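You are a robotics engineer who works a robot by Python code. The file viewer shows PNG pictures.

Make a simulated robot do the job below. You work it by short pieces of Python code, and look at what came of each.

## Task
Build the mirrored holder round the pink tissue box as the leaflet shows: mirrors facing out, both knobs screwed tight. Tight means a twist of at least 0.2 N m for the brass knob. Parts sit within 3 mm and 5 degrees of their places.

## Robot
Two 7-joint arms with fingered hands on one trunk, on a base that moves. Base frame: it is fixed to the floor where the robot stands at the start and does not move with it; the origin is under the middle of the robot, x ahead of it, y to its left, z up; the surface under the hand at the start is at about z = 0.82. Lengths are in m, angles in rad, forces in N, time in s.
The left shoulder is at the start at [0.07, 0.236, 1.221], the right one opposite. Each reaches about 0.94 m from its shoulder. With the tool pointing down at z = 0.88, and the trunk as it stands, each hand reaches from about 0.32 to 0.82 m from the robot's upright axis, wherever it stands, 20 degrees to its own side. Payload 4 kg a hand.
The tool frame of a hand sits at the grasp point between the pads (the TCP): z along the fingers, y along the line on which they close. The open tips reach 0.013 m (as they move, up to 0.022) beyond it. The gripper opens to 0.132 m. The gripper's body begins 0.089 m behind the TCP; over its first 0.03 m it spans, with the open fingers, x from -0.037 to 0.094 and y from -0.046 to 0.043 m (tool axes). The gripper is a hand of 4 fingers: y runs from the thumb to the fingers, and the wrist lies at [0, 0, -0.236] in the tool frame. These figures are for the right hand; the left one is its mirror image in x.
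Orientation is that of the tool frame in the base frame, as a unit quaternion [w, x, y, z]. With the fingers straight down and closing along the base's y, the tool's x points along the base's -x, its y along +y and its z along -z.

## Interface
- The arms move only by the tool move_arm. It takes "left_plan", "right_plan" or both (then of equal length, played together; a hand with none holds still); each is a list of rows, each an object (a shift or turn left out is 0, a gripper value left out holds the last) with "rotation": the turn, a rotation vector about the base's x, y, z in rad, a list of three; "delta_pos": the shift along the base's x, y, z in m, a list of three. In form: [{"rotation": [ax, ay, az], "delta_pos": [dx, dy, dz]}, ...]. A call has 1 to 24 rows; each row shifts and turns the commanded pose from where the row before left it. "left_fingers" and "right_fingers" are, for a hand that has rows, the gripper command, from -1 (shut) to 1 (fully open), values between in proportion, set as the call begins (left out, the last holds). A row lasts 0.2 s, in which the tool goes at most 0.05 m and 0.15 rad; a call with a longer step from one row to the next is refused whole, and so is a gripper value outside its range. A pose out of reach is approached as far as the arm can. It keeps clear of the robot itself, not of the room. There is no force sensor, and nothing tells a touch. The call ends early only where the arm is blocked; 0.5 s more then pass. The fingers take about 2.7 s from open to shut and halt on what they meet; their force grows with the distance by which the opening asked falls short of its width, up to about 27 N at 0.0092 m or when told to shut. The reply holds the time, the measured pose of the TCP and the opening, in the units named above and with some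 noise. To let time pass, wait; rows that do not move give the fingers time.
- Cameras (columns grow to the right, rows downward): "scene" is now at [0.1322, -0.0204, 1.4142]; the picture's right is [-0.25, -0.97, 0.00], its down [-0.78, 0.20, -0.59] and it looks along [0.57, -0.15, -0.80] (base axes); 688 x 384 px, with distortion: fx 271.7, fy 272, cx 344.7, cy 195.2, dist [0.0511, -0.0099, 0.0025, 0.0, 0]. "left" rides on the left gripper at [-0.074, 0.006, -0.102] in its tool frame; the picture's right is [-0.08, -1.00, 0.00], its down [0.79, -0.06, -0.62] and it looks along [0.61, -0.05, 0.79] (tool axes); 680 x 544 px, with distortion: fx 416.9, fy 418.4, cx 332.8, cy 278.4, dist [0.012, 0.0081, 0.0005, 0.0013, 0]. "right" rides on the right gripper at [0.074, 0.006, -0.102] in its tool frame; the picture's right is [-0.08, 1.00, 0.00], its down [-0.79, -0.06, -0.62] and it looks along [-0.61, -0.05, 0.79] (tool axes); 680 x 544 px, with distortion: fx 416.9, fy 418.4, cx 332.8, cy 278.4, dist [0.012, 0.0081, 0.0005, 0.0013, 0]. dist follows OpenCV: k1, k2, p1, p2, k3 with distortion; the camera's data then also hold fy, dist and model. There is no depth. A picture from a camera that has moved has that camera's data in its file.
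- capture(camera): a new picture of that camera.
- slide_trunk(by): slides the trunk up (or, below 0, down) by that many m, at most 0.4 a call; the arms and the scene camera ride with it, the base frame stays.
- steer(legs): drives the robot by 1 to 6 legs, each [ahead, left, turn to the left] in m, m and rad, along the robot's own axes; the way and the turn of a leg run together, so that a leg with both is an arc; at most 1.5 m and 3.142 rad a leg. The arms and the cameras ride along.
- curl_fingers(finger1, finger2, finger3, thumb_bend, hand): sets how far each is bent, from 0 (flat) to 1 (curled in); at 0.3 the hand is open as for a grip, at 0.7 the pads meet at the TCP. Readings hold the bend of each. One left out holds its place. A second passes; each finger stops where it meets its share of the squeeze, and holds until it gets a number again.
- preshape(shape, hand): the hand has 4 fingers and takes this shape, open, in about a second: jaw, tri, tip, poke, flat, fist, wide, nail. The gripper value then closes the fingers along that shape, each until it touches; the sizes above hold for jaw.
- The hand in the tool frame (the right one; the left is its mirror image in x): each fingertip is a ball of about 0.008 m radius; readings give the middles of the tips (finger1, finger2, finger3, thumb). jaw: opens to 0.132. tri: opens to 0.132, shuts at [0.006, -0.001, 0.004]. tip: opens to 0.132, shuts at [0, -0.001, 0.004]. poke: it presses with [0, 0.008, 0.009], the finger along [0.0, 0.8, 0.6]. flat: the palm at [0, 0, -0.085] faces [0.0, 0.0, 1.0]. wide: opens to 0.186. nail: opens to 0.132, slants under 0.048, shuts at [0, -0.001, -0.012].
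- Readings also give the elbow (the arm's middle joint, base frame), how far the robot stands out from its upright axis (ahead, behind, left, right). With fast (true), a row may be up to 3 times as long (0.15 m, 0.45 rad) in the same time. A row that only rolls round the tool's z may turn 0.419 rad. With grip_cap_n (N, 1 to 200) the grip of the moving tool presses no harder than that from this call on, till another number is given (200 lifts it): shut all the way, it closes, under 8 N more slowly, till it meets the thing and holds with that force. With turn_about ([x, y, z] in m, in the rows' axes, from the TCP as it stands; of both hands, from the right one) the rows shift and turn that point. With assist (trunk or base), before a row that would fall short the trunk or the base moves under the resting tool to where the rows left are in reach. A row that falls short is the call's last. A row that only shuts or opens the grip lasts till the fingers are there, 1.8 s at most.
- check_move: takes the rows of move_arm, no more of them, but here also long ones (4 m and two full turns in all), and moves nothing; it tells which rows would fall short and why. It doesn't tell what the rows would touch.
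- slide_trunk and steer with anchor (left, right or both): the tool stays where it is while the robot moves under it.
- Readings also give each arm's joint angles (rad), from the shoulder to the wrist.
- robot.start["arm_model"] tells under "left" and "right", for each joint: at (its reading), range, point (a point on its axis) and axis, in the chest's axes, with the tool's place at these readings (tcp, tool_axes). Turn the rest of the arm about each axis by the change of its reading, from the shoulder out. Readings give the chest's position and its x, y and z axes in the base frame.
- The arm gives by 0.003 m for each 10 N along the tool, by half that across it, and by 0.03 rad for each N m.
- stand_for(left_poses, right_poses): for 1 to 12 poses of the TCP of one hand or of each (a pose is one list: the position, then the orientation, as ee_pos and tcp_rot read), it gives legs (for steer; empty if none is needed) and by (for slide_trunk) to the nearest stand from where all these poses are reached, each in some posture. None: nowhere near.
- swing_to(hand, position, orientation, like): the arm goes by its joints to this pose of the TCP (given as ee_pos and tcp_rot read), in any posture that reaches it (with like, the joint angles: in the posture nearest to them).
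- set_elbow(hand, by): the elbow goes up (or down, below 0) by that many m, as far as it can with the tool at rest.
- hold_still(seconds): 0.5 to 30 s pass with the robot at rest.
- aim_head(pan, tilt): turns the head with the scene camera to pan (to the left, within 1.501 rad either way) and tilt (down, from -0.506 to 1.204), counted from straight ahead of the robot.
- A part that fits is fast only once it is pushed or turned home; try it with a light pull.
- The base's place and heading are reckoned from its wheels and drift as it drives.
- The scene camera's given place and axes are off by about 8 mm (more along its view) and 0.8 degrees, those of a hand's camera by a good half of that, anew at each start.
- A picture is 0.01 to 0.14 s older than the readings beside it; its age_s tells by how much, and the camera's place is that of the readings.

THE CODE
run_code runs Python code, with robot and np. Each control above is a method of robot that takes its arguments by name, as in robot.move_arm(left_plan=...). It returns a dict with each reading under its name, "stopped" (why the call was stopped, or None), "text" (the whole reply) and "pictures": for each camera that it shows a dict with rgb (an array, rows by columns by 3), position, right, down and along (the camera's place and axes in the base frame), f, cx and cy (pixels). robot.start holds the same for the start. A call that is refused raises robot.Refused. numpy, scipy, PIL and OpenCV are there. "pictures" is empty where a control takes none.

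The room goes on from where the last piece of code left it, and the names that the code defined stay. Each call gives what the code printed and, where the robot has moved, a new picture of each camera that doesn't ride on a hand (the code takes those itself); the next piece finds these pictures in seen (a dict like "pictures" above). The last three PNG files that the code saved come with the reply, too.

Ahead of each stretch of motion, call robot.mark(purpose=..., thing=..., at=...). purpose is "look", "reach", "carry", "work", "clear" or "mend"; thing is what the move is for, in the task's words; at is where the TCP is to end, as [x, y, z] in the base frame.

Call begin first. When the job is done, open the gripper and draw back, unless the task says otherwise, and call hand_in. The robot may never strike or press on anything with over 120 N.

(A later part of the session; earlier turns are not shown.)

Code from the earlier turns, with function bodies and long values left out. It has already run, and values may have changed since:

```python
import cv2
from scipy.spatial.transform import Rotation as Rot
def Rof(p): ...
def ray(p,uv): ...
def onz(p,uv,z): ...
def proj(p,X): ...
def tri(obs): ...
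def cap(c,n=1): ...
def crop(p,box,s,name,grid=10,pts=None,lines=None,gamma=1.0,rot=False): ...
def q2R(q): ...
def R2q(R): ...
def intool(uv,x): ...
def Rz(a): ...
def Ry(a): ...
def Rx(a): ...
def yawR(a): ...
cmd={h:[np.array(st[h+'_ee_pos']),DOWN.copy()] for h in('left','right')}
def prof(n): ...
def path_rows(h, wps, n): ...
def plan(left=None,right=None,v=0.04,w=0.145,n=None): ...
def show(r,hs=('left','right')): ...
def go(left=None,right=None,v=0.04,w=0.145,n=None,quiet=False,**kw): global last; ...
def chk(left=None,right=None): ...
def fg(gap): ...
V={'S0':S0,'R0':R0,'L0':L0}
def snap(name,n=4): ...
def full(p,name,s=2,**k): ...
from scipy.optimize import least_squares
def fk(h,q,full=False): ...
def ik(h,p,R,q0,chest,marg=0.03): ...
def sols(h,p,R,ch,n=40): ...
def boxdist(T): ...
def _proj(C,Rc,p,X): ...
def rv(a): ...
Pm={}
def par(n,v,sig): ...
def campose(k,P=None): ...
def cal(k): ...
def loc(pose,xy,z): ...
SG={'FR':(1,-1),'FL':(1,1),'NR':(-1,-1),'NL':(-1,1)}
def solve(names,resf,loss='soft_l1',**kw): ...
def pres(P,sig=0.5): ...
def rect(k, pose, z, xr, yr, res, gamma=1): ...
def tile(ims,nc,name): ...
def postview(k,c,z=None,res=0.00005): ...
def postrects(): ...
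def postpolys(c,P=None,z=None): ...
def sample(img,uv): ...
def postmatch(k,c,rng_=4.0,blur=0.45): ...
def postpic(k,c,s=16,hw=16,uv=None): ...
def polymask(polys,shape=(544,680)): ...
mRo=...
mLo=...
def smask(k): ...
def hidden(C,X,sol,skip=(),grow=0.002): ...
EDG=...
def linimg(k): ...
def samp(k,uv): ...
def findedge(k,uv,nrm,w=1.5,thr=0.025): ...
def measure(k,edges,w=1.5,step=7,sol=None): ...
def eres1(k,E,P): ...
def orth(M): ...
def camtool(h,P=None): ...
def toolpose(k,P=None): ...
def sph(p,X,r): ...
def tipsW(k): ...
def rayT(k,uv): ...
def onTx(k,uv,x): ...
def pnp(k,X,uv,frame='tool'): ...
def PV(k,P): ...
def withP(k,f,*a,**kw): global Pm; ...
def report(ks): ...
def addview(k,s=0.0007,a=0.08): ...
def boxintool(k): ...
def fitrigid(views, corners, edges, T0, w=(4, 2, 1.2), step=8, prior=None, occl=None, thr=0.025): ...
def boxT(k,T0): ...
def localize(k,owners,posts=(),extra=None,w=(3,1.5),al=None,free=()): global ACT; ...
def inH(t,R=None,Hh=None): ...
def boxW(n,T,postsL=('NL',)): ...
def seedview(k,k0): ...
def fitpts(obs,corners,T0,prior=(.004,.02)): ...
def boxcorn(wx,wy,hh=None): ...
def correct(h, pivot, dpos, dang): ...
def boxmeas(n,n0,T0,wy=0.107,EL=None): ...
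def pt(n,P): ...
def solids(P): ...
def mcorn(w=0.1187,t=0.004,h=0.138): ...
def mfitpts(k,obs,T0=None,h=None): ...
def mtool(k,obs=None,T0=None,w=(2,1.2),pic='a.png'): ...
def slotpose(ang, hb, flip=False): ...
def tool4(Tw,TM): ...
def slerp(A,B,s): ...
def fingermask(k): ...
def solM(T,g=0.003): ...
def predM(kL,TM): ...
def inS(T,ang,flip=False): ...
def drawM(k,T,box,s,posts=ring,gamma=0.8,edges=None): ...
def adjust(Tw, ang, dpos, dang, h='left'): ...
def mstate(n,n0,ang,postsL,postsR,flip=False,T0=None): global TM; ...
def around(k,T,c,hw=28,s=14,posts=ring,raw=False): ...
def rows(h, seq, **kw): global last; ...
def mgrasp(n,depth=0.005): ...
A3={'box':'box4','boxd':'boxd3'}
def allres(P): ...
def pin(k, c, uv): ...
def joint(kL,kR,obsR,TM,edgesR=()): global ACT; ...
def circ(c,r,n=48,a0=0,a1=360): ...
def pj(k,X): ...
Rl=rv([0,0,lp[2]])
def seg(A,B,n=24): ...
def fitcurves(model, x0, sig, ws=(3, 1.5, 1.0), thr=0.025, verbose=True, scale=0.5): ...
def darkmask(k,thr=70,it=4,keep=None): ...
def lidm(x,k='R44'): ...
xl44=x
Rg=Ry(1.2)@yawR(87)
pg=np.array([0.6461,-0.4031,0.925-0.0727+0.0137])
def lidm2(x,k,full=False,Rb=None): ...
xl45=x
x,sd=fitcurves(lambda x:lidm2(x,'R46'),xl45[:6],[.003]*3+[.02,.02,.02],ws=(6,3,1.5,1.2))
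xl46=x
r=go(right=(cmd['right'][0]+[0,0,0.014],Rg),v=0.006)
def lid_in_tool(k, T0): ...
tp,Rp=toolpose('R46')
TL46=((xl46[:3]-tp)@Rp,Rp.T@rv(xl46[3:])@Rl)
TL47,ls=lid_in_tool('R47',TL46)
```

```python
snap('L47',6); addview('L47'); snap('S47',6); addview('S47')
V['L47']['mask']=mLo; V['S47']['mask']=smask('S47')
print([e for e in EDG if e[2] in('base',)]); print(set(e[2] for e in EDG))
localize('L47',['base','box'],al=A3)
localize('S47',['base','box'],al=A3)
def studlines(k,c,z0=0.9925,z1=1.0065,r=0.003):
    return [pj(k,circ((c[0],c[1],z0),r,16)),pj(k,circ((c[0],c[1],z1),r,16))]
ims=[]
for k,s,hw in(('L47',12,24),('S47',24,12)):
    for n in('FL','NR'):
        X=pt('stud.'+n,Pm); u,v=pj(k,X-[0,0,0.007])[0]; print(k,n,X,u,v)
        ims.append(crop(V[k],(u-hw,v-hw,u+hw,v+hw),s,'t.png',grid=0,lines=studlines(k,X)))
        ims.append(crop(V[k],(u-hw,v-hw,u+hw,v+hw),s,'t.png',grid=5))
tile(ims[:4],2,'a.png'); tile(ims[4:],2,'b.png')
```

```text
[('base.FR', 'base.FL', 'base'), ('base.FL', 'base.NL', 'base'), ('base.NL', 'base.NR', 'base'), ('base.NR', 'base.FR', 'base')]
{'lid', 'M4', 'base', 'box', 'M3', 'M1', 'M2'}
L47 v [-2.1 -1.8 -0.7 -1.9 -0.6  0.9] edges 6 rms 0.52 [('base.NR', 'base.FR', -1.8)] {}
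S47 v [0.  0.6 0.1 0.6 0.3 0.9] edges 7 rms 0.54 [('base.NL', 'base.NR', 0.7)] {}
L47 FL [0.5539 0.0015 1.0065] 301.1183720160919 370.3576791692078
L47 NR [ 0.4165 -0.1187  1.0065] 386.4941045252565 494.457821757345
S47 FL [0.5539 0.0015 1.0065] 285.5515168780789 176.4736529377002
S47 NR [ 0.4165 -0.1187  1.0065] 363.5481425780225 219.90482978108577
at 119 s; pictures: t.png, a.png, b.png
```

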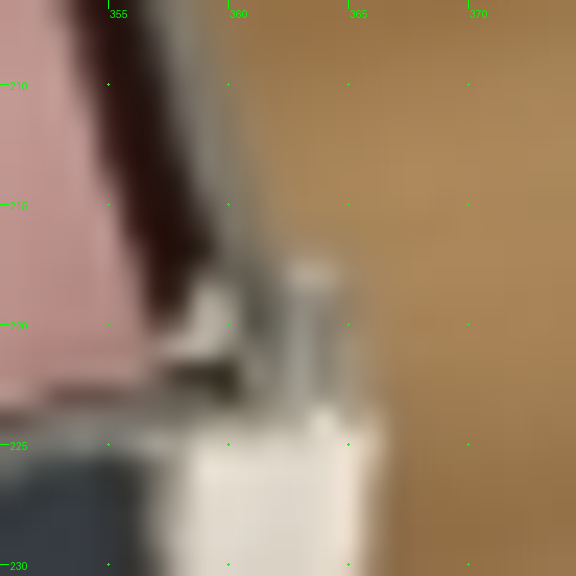

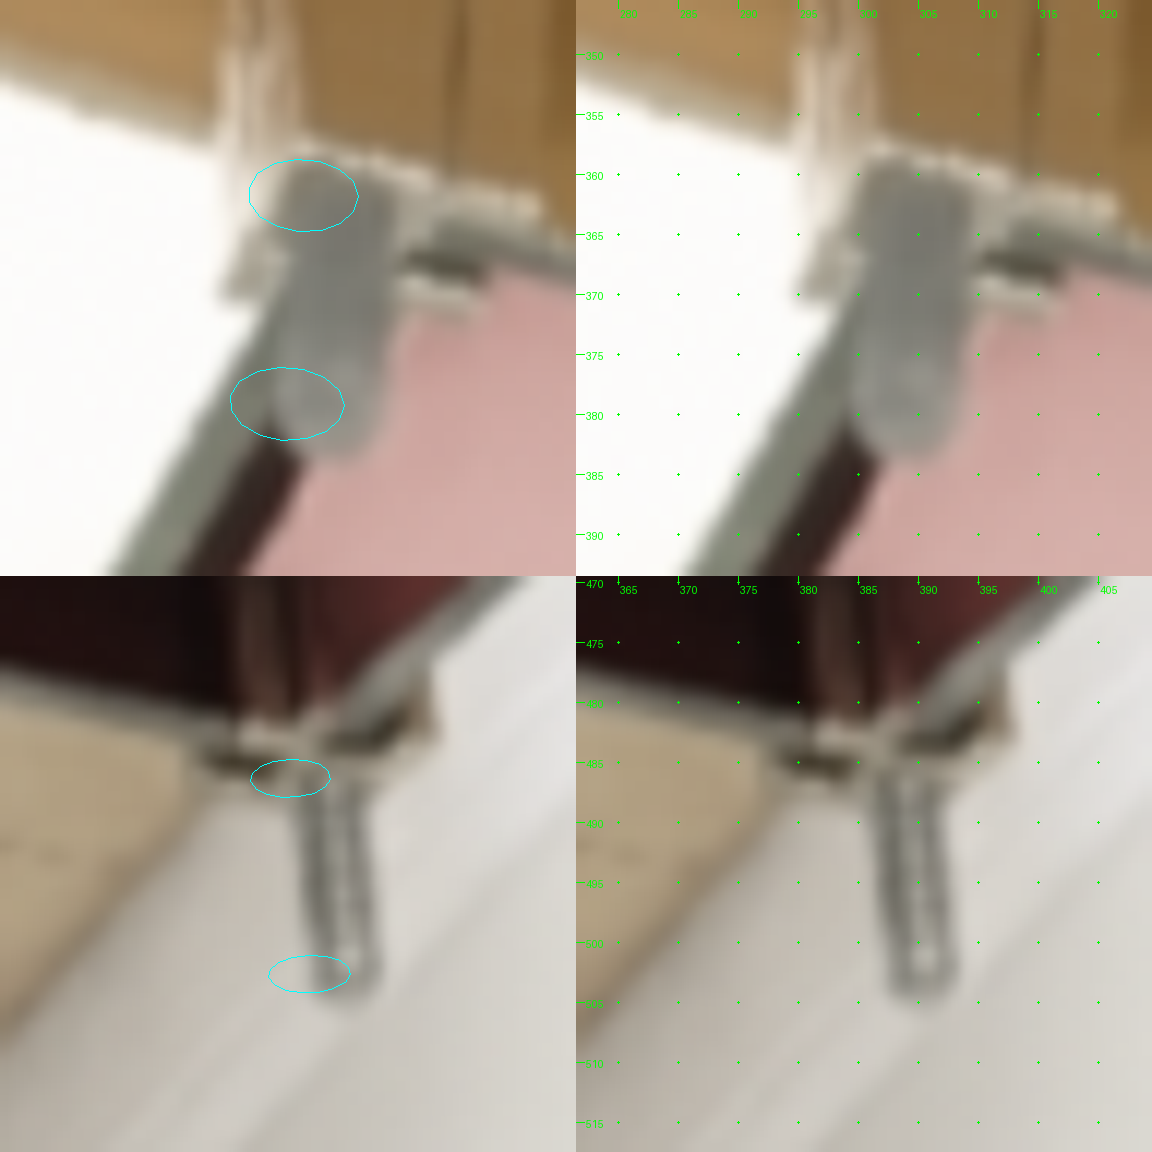

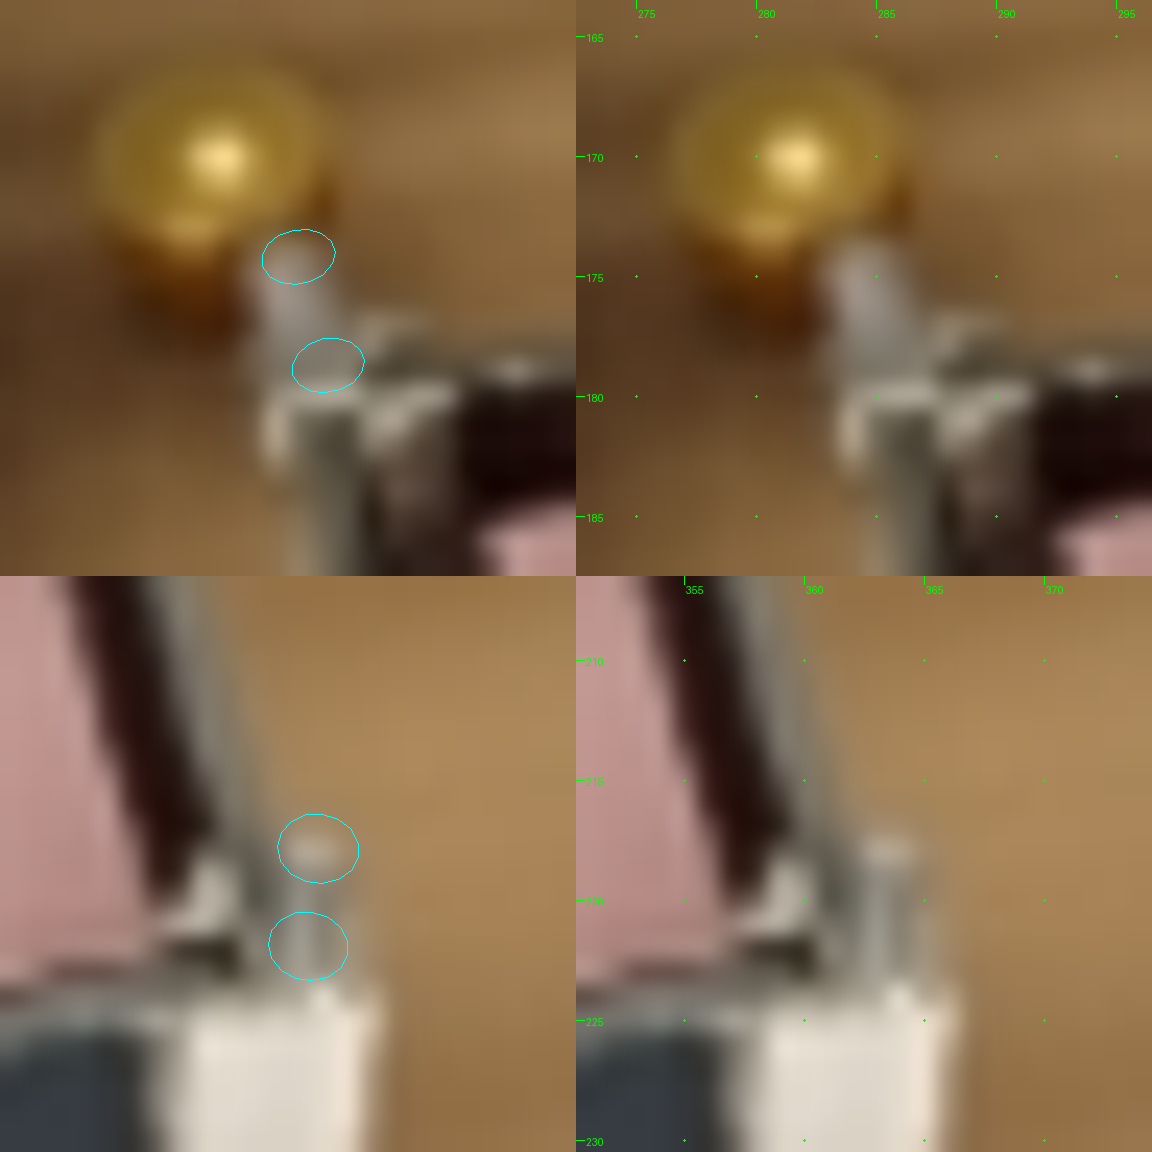

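```python
for k in('L47','S47','R43','R42','L42'): addview(k)
V['R43']['mask']=mRo; V['R42']['mask']=mRo
Hh=Pm['hold']; RH=rv([0,0,Hh[2]]); tH=np.array([Hh[0],Hh[1],Pm['zb'][0]])
def camx(k,x):
    # camera k shifted by x[:3] and turned by x[3:] about its own centre
    C,R=campose(k); return C+x[:3],rv(x[3:])@R
def cylsil(C,c,r,z0,z1,n=6):
    d=np.array(c[:2])-C[:2]; L=np.linalg.norm(d); d=d/L; s=r/L; o=[]
    for sg in(1,-1):
        q=np.array(c[:2])+r*(sg*np.array([-d[1],d[0]])*np.sqrt(1-s*s)-d*s); o.append(seg([*q,z0],[*q,z1],n))
    return o,np.degrees(np.arctan2(d[1],d[0]))
def studcurves(C,c,ztop,nm):
    (a,b),ang=cylsil(C,c,0.003,ztop-0.010,ztop-0.002,6)
    return [(nm+'a',a),(nm+'b',b),(nm+'t',circ((c[0],c[1],ztop),0.0023,7,ang-40,ang+40))]
def holdcurves(C,d,sel):
    bh,bz,po,ph,so,sh=d; W=lambda X:tH+np.array(X,float)@RH.T; o=[]
    cs={'F':([1,-1],[1,1]),'L':([1,1],[-1,1]),'N':([-1,1],[-1,-1]),'R':([-1,-1],[1,-1])}
    for s in sel:
        if s[:2]=='b.': a,b=cs[s[2]]; o.append((s,W(seg([a[0]*bh,a[1]*bh,bz],[b[0]*bh,b[1]*bh,bz],24))))
        if s[:2]=='u.': a,b=cs[s[2]]; o.append((s,W(seg([a[0]*bh,a[1]*bh,0.002],[b[0]*bh,b[1]*bh,0.002],24))))
        if s[:2]=='p.': g=SG[s[2:]]; o.append((s,W(seg([g[0]*po,g[1]*po,0.03],[g[0]*po,g[1]*po,ph-0.003],20))))
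        if s[:2]=='s.': g=SG[s[2:]]; c=W([g[0]*so,g[1]*so,ph+sh]); o+=studcurves(C,c,c[2],s)
        if s[:2]=='t.':
            g=SG[s[2:4]]
            if s[4]=='x': o.append((s,W(seg([g[0]*po,g[1]*(po-0.001),ph],[g[0]*po,g[1]*(po-0.014),ph],6))))
            else: o.append((s,W(seg([g[0]*(po-0.001),g[1]*po,ph],[g[0]*(po-0.014),g[1]*po,ph],6))))
    return o
D0=np.array([0.0772,0.0188,0.0693,0.159,0.0648,0.014])
ALLS=['b.F','b.L','b.N','b.R','p.FL','p.FR','p.NL','p.NR','s.FL','s.NR']+['t.'+c+a for c in SG for a in'xy']
def hov(k,sel=ALLS,x=np.zeros(6),d=D0):
    C,R=camx(k,x); return [_proj(C,R,V[k],X) for n,X in holdcurves(C,d,sel)]
crop(V['L47'],(230,205,500,520),4,'a.png',grid=0,lines=hov('L47'))
crop(V['R43'],(260,215,510,520),4,'b.png',grid=0,lines=hov('R43'))
crop(V['S47'],(270,160,380,285),9,'c.png',grid=0,lines=hov('S47'))
```

```text
at 119 s; pictures: a.png, b.png, c.png
```

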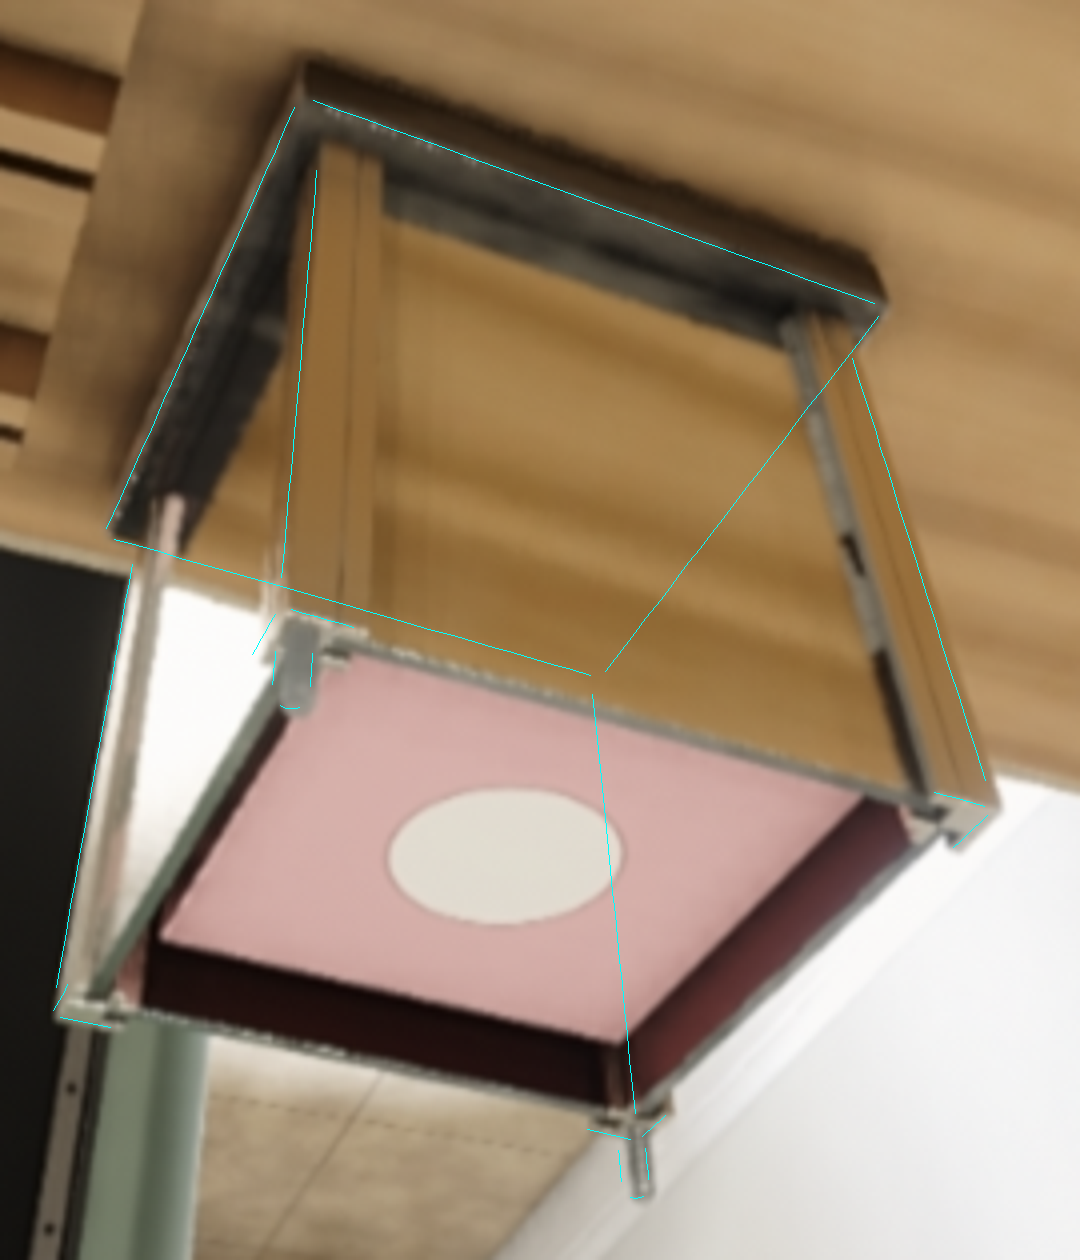

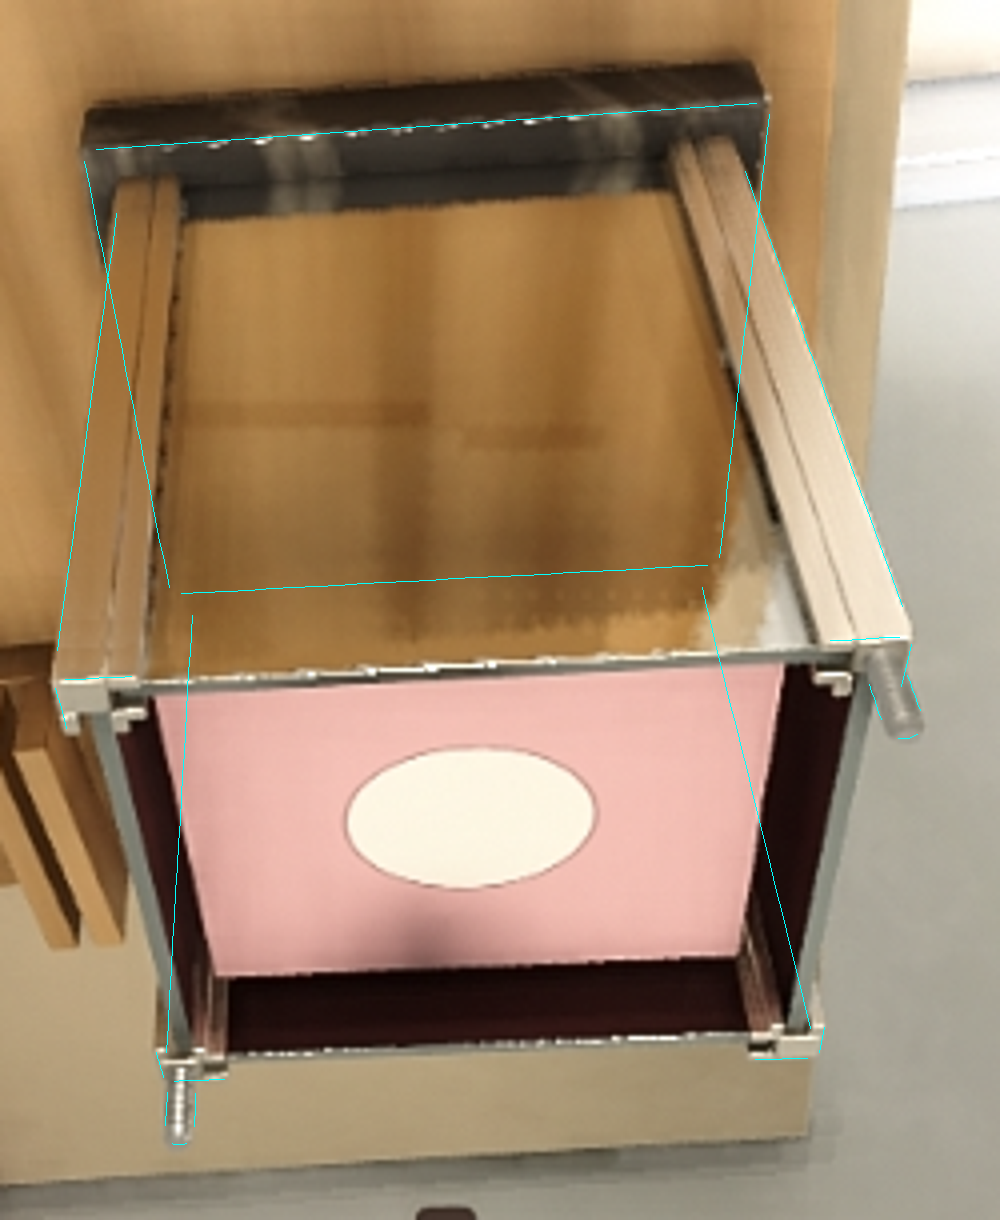

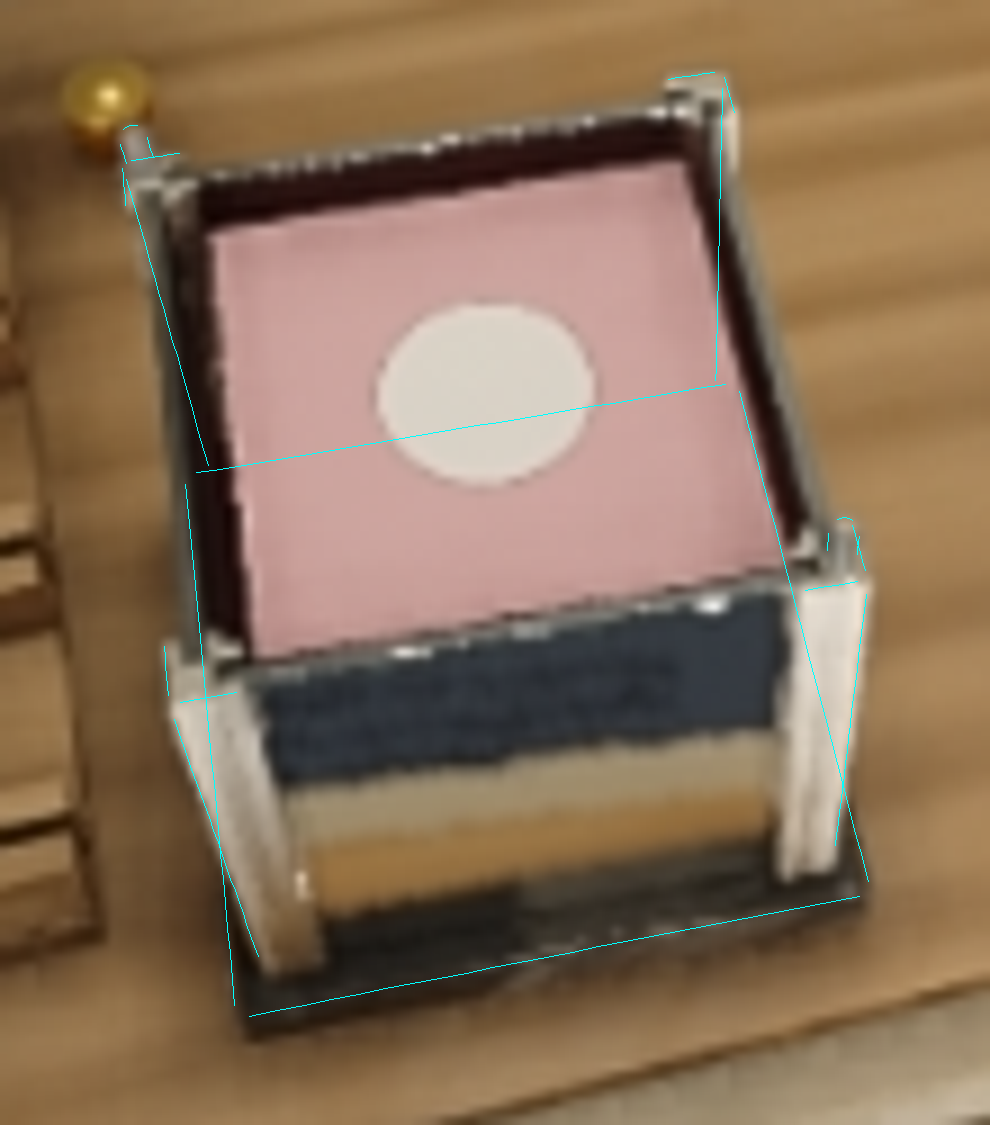

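```python
SEL={'L47':['b.F','p.FR','p.NL','s.FL','s.NR','t.FLx','t.FRx','t.FRy','t.NLx','t.NRx'],
     'R43':['b.R','p.FR','p.NR','s.FL','s.NR','t.FRy','t.NRy','t.NLy','t.FLy'],
     'L42':['s.FL','t.FLx','t.FLy','s.NR'],
     'S47':['b.N','p.NL','p.NR','t.NLx','t.NRx','t.FRx','s.FL','s.NR']}
KS=['L47','R43','S47']
def hm(x):
    o=[]
    for i,k in enumerate(KS):
        C,R=camx(k,x[6+6*i:12+6*i]); o+=[(n,k,_proj(C,R,V[k],X)) for n,X in holdcurves(C,x[:6],SEL[k])]
    return o
x0=np.r_[D0,np.zeros(18)]; x0[6:9]=[0.0003,0.0008,-0.0005]
sig=np.r_[[.0003,.0003,.0002,.0002,.0004,.0006],([.0012]*3+[.002]*3)*3]
x,sd=fitcurves(hm,x0,sig,ws=(2,1.3,1.0))
print(np.round(x[:6]*1000,2),np.round(sd[:6]*1000,2)); print(np.round(x[6:].reshape(3,6)*1000,2)); xh=x
ims=[]
for i,(k,s,hw) in enumerate((('L47',9,20),('R43',9,20),('S47',18,10))):
    for n in('FL','NR','FR','NL'):
        C,R=camx(k,x[6+6*i:12+6*i]); X=tH+RH@[SG[n][0]*0.064,SG[n][1]*0.064,0.163]; u,v=_proj(C,R,V[k],X)[0]
        ims.append(crop(V[k],(u-hw,v-hw,u+hw,v+hw),s,'t.png',grid=0,lines=hov(k,SEL[k],x[6+6*i:12+6*i],x[:6])))
tile(ims,4,'a.png')
```

```text
L47/b.F:20(-0.37,0.30) L47/p.FR:20(-0.06,0.08) L47/p.NL:20(-0.07,0.06) L47/s.FLa:6(0.11,0.21) L47/s.FLb:3(0.12,0.16) L47/s.NRa:6(-0.25,0.02) L47/s.NRb:6(0.52,0.04) L47/s.NRt:7(0.20,0.20) L47/t.FLx:6(0.03,0.07) L47/t.FRx:6(0.00,0.05) L47/t.FRy:6(0.05,0.16) L47/t.NLx:6(-0.19,0.04) L47/t.NRx:3(0.11,0.13) R43/b.R:17(0.10,0.33) R43/p.FR:15(-0.33,0.22) R43/p.NR:20(0.03,0.28) R43/s.FLa:4(-0.22,0.02) R43/s.FLb:6(0.83,0.07) R43/s.FLt:3(0.13,0.22) R43/s.NRa:6(-0.06,0.01) R43/s.NRb:4(0.11,0.01) R43/s.NRt:7(-0.58,0.15) R43/t.FRy:6(0.19,0.15) R43/t.NRy:6(0.21,0.16) R43/t.NLy:6(-0.16,0.15) R43/t.FLy:3(0.59,0.24) S47/b.N:7(0.38,0.51) S47/p.NL:20(0.04,0.04) S47/p.NR:20(-0.07,0.07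) S47/t.NLx:4(-0.03,0.09) S47/t.NRx:6(-0.30,0.13) S47/t.FRx:6(0.23,0.03) S47/s.FLa:6(-0.19,0.05) S47/s.FLb:6(0.39,0.00) S47/s.FLt:3(-0.71,0.10) S47/s.NRa:6(-0.39,0.04) S47/s.NRb:1(0.21,0.00) S47/s.NRt:7(0.26,0.02)
[ 77.28  18.73  69.48 159.1   65.15  14.01] [0.24 0.28 0.1  0.18 0.11 0.11]
[[-1.02  1.69 -1.36 -2.92  0.62  0.46]
 [-0.03 -1.1  -1.08  4.68 -3.16  3.38]
 [ 0.45  0.37 -0.6  -0.7   0.88  0.57]]
at 119 s; pictures: t.png, a.png
```

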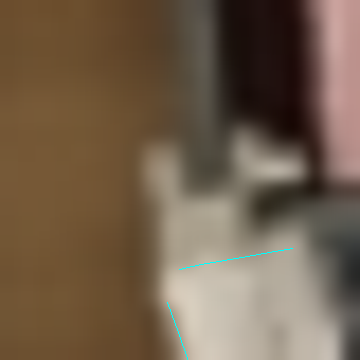

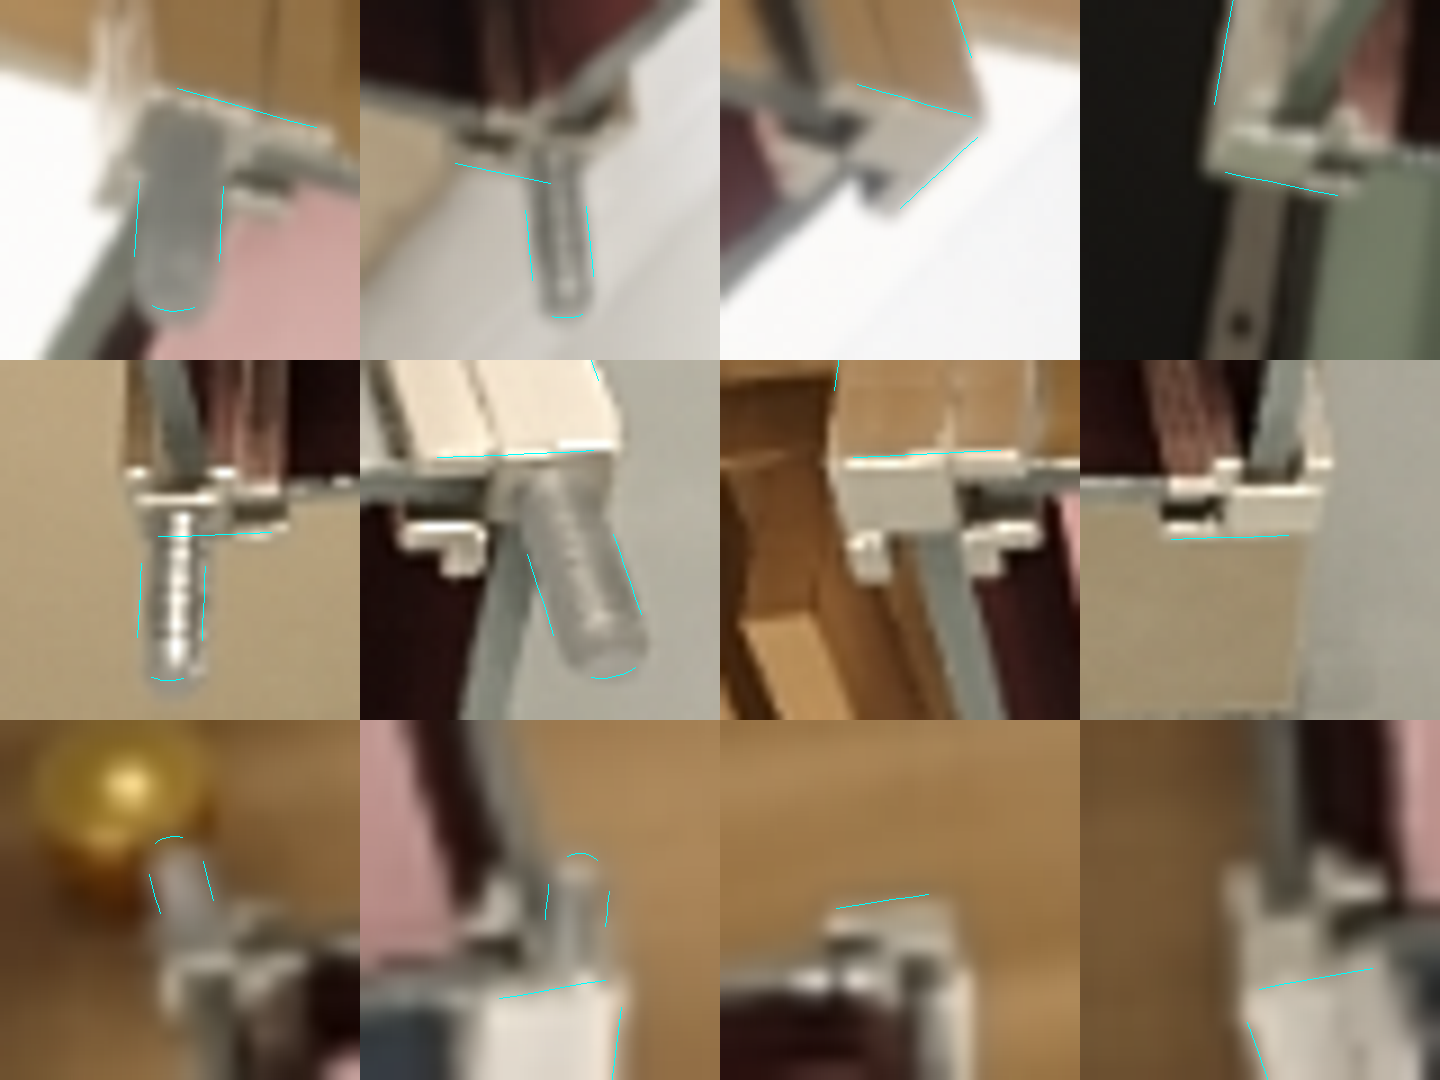

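```python
def applycam(k,x):
    C,R=camx(k,x); Pm['v_'+k]=np.zeros(6); C1,R1=campose(k); Pm['v_'+k]=np.r_[C-C1,Rot.from_matrix(R@R1.T).as_rotvec()]
for i,k in enumerate(KS): applycam(k,xh[6+6*i:12+6*i])
DH=xh[:6].copy(); ZP=Pm['zb'][0]+DH[3]; ZS=ZP+0.0148
RLT=RH@Rz(-90)
def toolfor(T,z):
    Rt=RLT@T[1].T; return np.array([Hh[0],Hh[1],z])-Rt@T[0],Rt
pT,RT=toolfor(TL47,ZS+0.005+0.004); print(pT,RT)
R0c=cmd['right'][1]
W=[(np.array([0.635,-0.39,0.95]),slerp(R0c,RT,0.1)),(np.array([0.575,-0.28,1.05]),slerp(R0c,RT,0.5)),(np.array([0.495,-0.085,1.055]),slerp(R0c,RT,0.97)),(pT+[0,0,0.01],RT),(pT,RT)]
chk(right=W)
r=go(right=W,v=0.036,w=0.13)
for k in('L48','R48','S48'): snap(k,6); addview(k)
TL48,ls=lid_in_tool('R48',TL47)
full(V['R48'],'a.png',2,lines=ls); full(V['L48'],'b.png',2); crop(V['S48'],(250,120,410,290),6,'c.png',grid=0)
```

```text
[ 0.486  -0.0593  1.031 ] [[-0.9982  0.06    0.0011]
 [ 0.06    0.9979  0.0224]
 [ 0.0003  0.0224 -0.9997]]
every row is in reach
right fingertips at the last pose, as now bent (base frame): [[0.465, -0.033, 1.027], [0.488, -0.025, 1.027], [0.511, -0.038, 1.027], [0.484, -0.092, 1.027]]
t 123.6 stopped None
  right [0.4861, -0.0592, 1.0322] err mm [0.1 0.1 1.2] deg [-0.02  0.02 -0.  ] gap 0.0434 q [2.208, 0.382, -1.908, 2.054, -1.192, 0.473, 1.731]
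R48/F:23(-0.00,0.19) R48/L:32(-0.21,0.07) R48/N:13(0.05,0.08) R48/ci:46(0.16,0.11) R48/co:6(0.04,0.06) R48/cb:20(0.31,0.19)
lid in tool [ 1.08  0.31 14.7 ] change deg [-0.03 -0.23  1.07] world [ 0.4854 -0.0591  1.0167] tilt [  0.14  -0.11 -95.01]
at 124 s; pictures: scene, a.png, b.png, c.png
```

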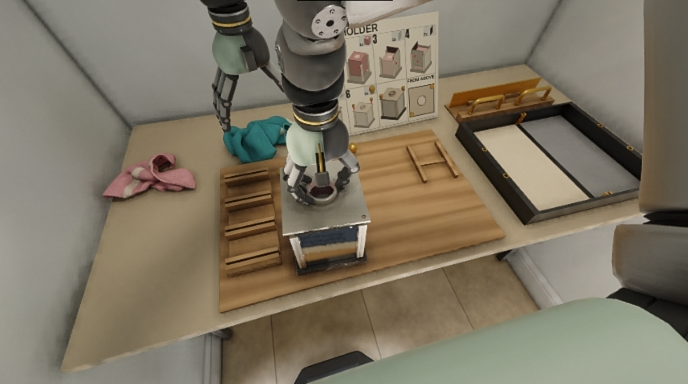

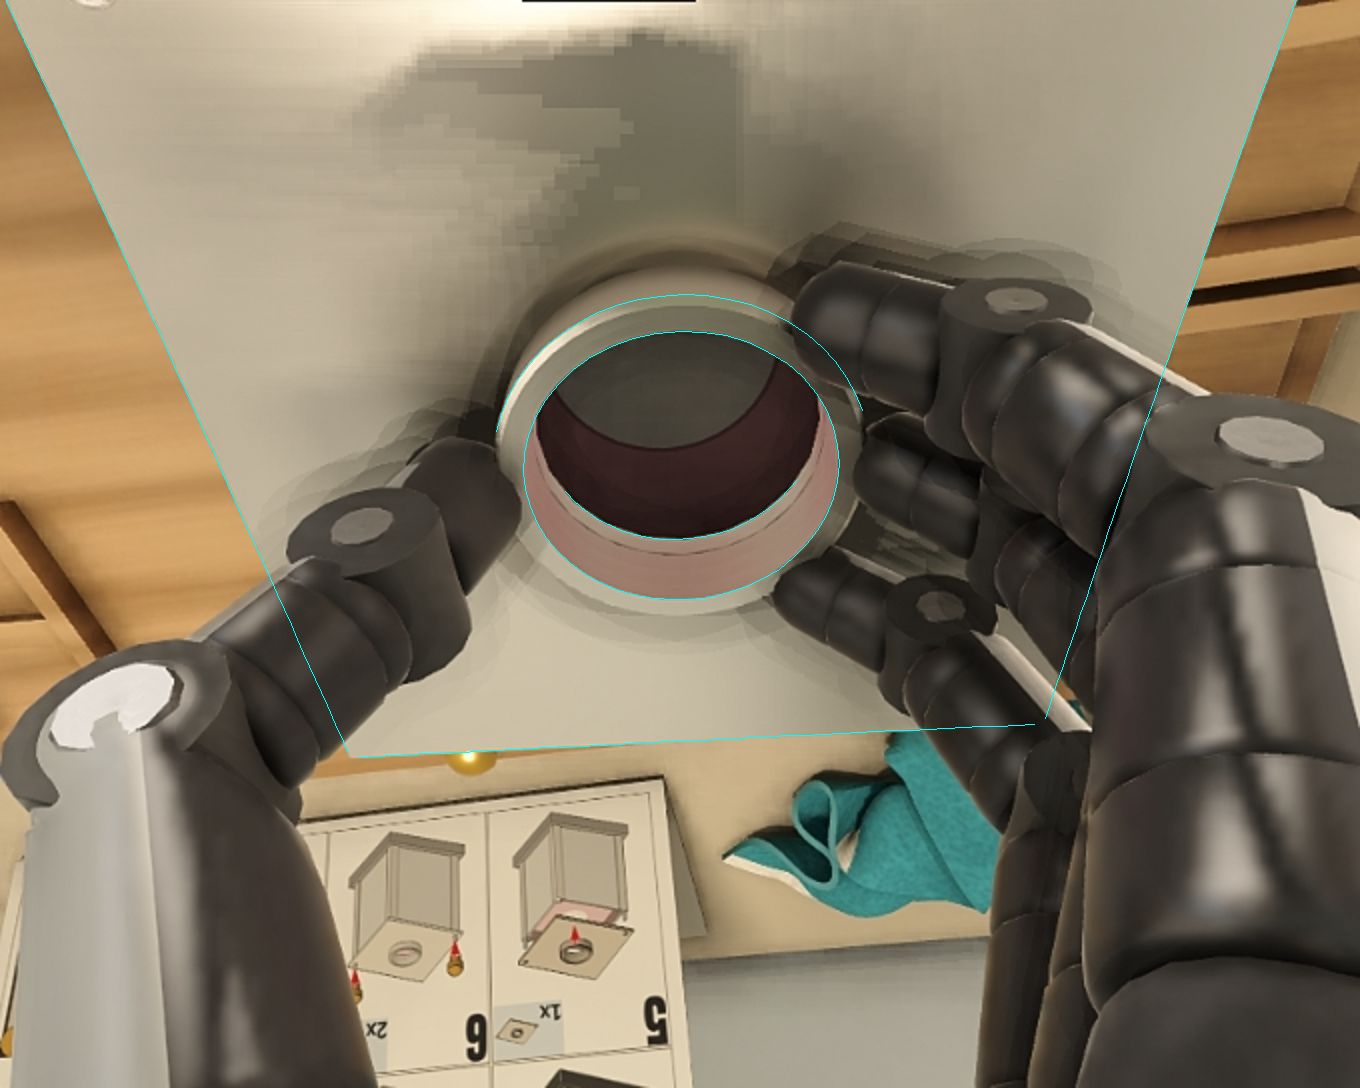

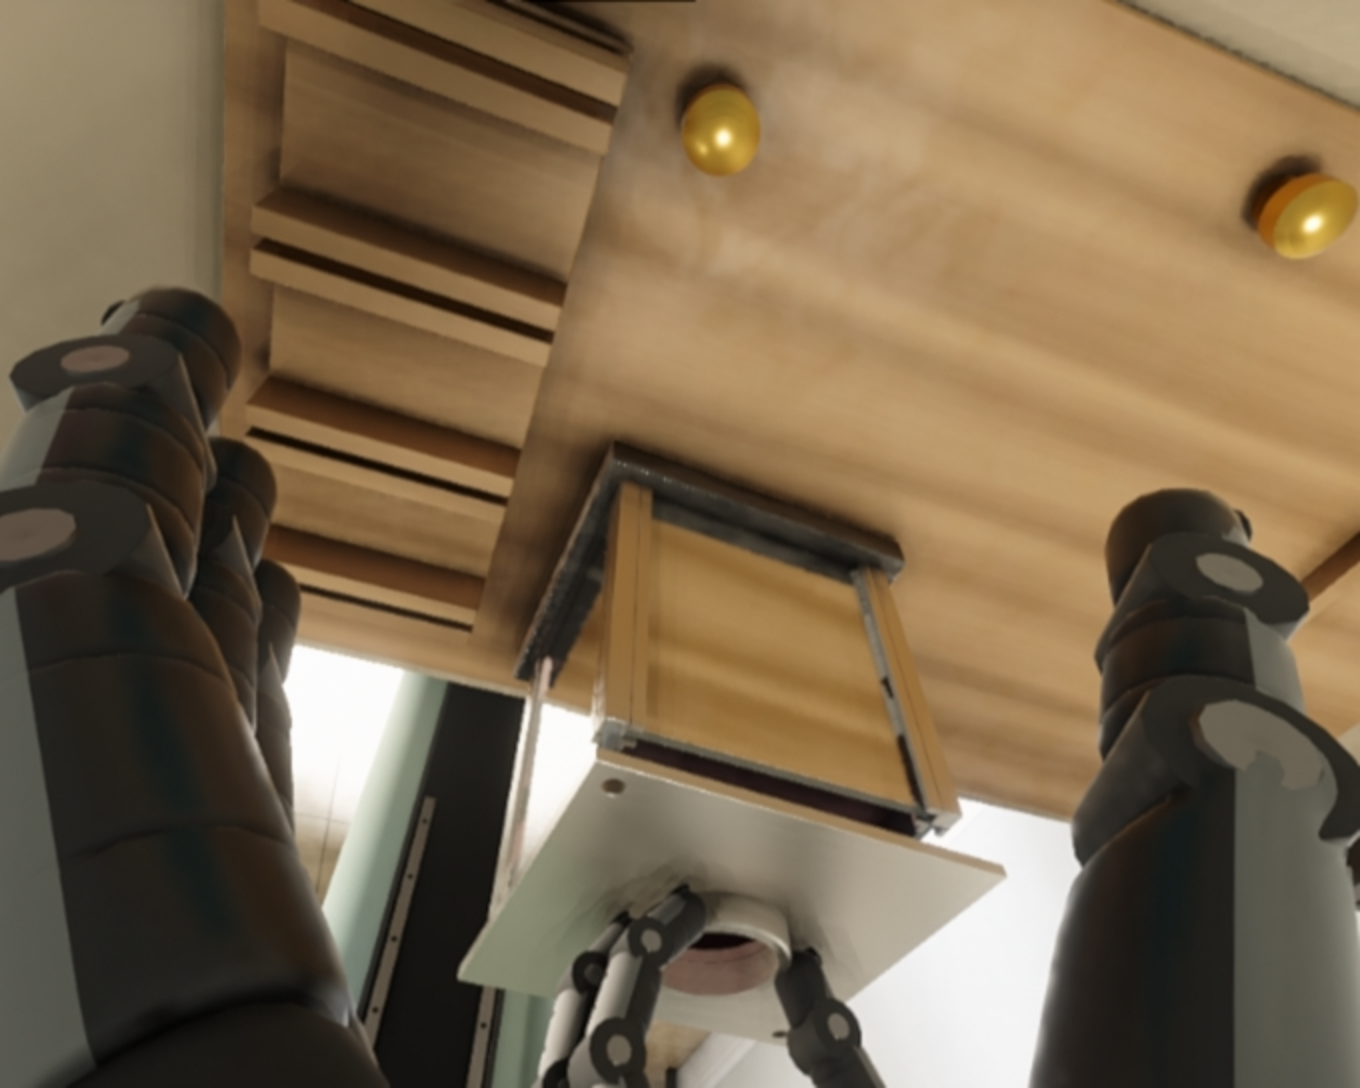

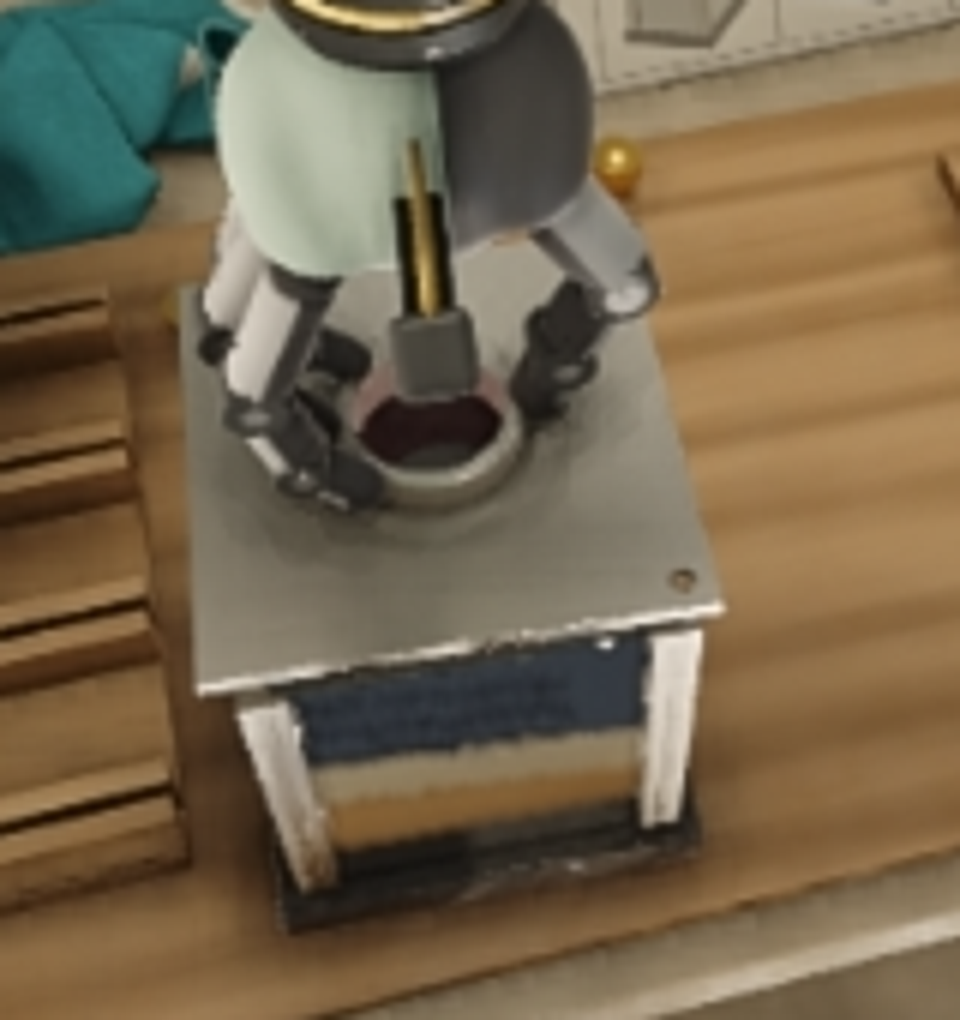

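```python
def register(k,k0,boxes,zs,verbose=True):
    # pose of view k from the known view k0 by tracking patches (boxes in k0; zs: their heights)
    a=cv2.cvtColor(V[k0]['rgb'],cv2.COLOR_RGB2GRAY).astype(np.float32); b=cv2.cvtColor(V[k]['rgb'],cv2.COLOR_RGB2GRAY).astype(np.float32)
    a=cv2.GaussianBlur(a,(0,0),0.8); b=cv2.GaussianBlur(b,(0,0),0.8)
    X=[];U=[];C0,R0=campose(k0)
    for (u,v,h),z in zip(boxes,zs):
        T=a[v-h:v+h+1,u-h:u+h+1]; M=np.array([[1,0,u-h],[0,1,v-h]],np.float32)
        try: cc,M=cv2.findTransformECC(T,b,M,cv2.MOTION_TRANSLATION,(3,60,1e-5),None,1)
        except cv2.error: continue
        if cc<0.95: continue
        d=ray(cal(k0),(u,v)); d=np.ravel(d[1] if isinstance(d,tuple) else d); X.append(C0+d*(z-C0[2])/d[2]); U.append(M[:,2]+h-(np.array([u,v])-_proj(C0,R0,V[k0],X[-1])[0]))
    X=np.array(X);U=np.array(U)
    f=lambda x:np.r_[((_proj(C0+x[:3],rv(x[3:])@R0,V[k],X)-U)/0.1).ravel(),x[:3]/0.001,x[3:]/0.003]
    s=least_squares(f,np.zeros(6),x_scale=0.001,loss='soft_l1'); seedview(k,k0); applycam(k,s.x)
    if verbose: print(k,len(X),'shift',np.round(s.x*1000,2),'res',np.round(np.abs(s.fun[:-6]*0.1).max(),2))
BL=[(360,66,24),(650,106,24),(128,110,18),(278,160,18),(255,242,16),(240,305,14),(308,228,14),(445,275,14),(264,330,12),(476,402,8),(301,357,6),(580,10,9)]
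ZL=[.86,.86,.86,.86,.86,.86,.85,.85,.85,.99,.99,.833]
BS=[(227,268,8),(276,258,8),(299,271,6),(364,259,6),(222,308,8),(500,235,8),(226,180,7),(530,218,10),(110,192,10),(185,182,10),(470,135,10)]
ZSs=[.86,.85,.845,.845,.83,.83,.86,.85,.83,.83,.86]
register('L48','L47',BL,ZL); register('S48','S47',BS,ZSs)
V['L48']['mask']=np.zeros((544,680),bool); cv2.fillPoly(m8:=np.zeros((544,680),np.uint8),[np.array([[335,438],[355,440],[356,470],[335,500],[328,544],[265,544],[272,490],[290,468],[305,452]]),np.array([[388,474],[412,472],[416,495],[445,544],[405,544],[390,515]])],1); V['L48']['mask']=m8>0
V['S48']['mask']=smask('S48')
def lidw(x,views,hl=0.075,hh=0.0652,th=0.0037):
    # lid in the holder's axes: x[:3] world position of the top's middle, x[3:6] turn from RH
    t=x[:3]; R=rv(x[3:6])@RH; o=[]
    E={'F':([hl,-hl,0],[hl,hl,0]),'L':([hl,hl,0],[-hl,hl,0]),'N':([-hl,-hl,0],[-hl,hl,0]),'R':([-hl,-hl,0],[hl,-hl,0]),'Fb':([hl,-hl,-th],[hl,hl,-th]),'Nb':([-hl,-hl,-th],[-hl,hl,-th])}
    for k,sel in views.items():
        for s in sel:
            X=seg(*E[s],40) if s in E else circ((hh,hh,0),0.0038,14) if s=='hFL' else circ((-hh,-hh,0),0.0038,10) if s=='hNR' else circ((0,0,0.0129),0.0234,30)
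            o.append((s,k,pj(k,t+X@R.T)))
    return o
VW={'L48':['F','Fb','L','N','R','hFL','hNR'],'S48':['L','R','N','hNR']}
x0=np.r_[0.4854,-0.0591,1.0167,0,0,np.radians(-1.2)]
ims=[crop(V['L48'],(220,350,510,530),4,'a.png',grid=0,lines=[m[2] for m in lidw(x0,{'L48':VW['L48']})]),crop(V['S48'],(270,160,380,250),10,'b.png',grid=0,lines=[m[2] for m in lidw(x0,{'S48':VW['S48']})])]
```

```text
L48 11 shift [ 0.11  0.17 -0.38  0.26  0.7  -0.1 ] res 1.02
S48 7 shift [-0.35  0.37  0.77  0.98 -0.49  0.13] res 0.47
at 124 s; pictures: a.png, b.png
```

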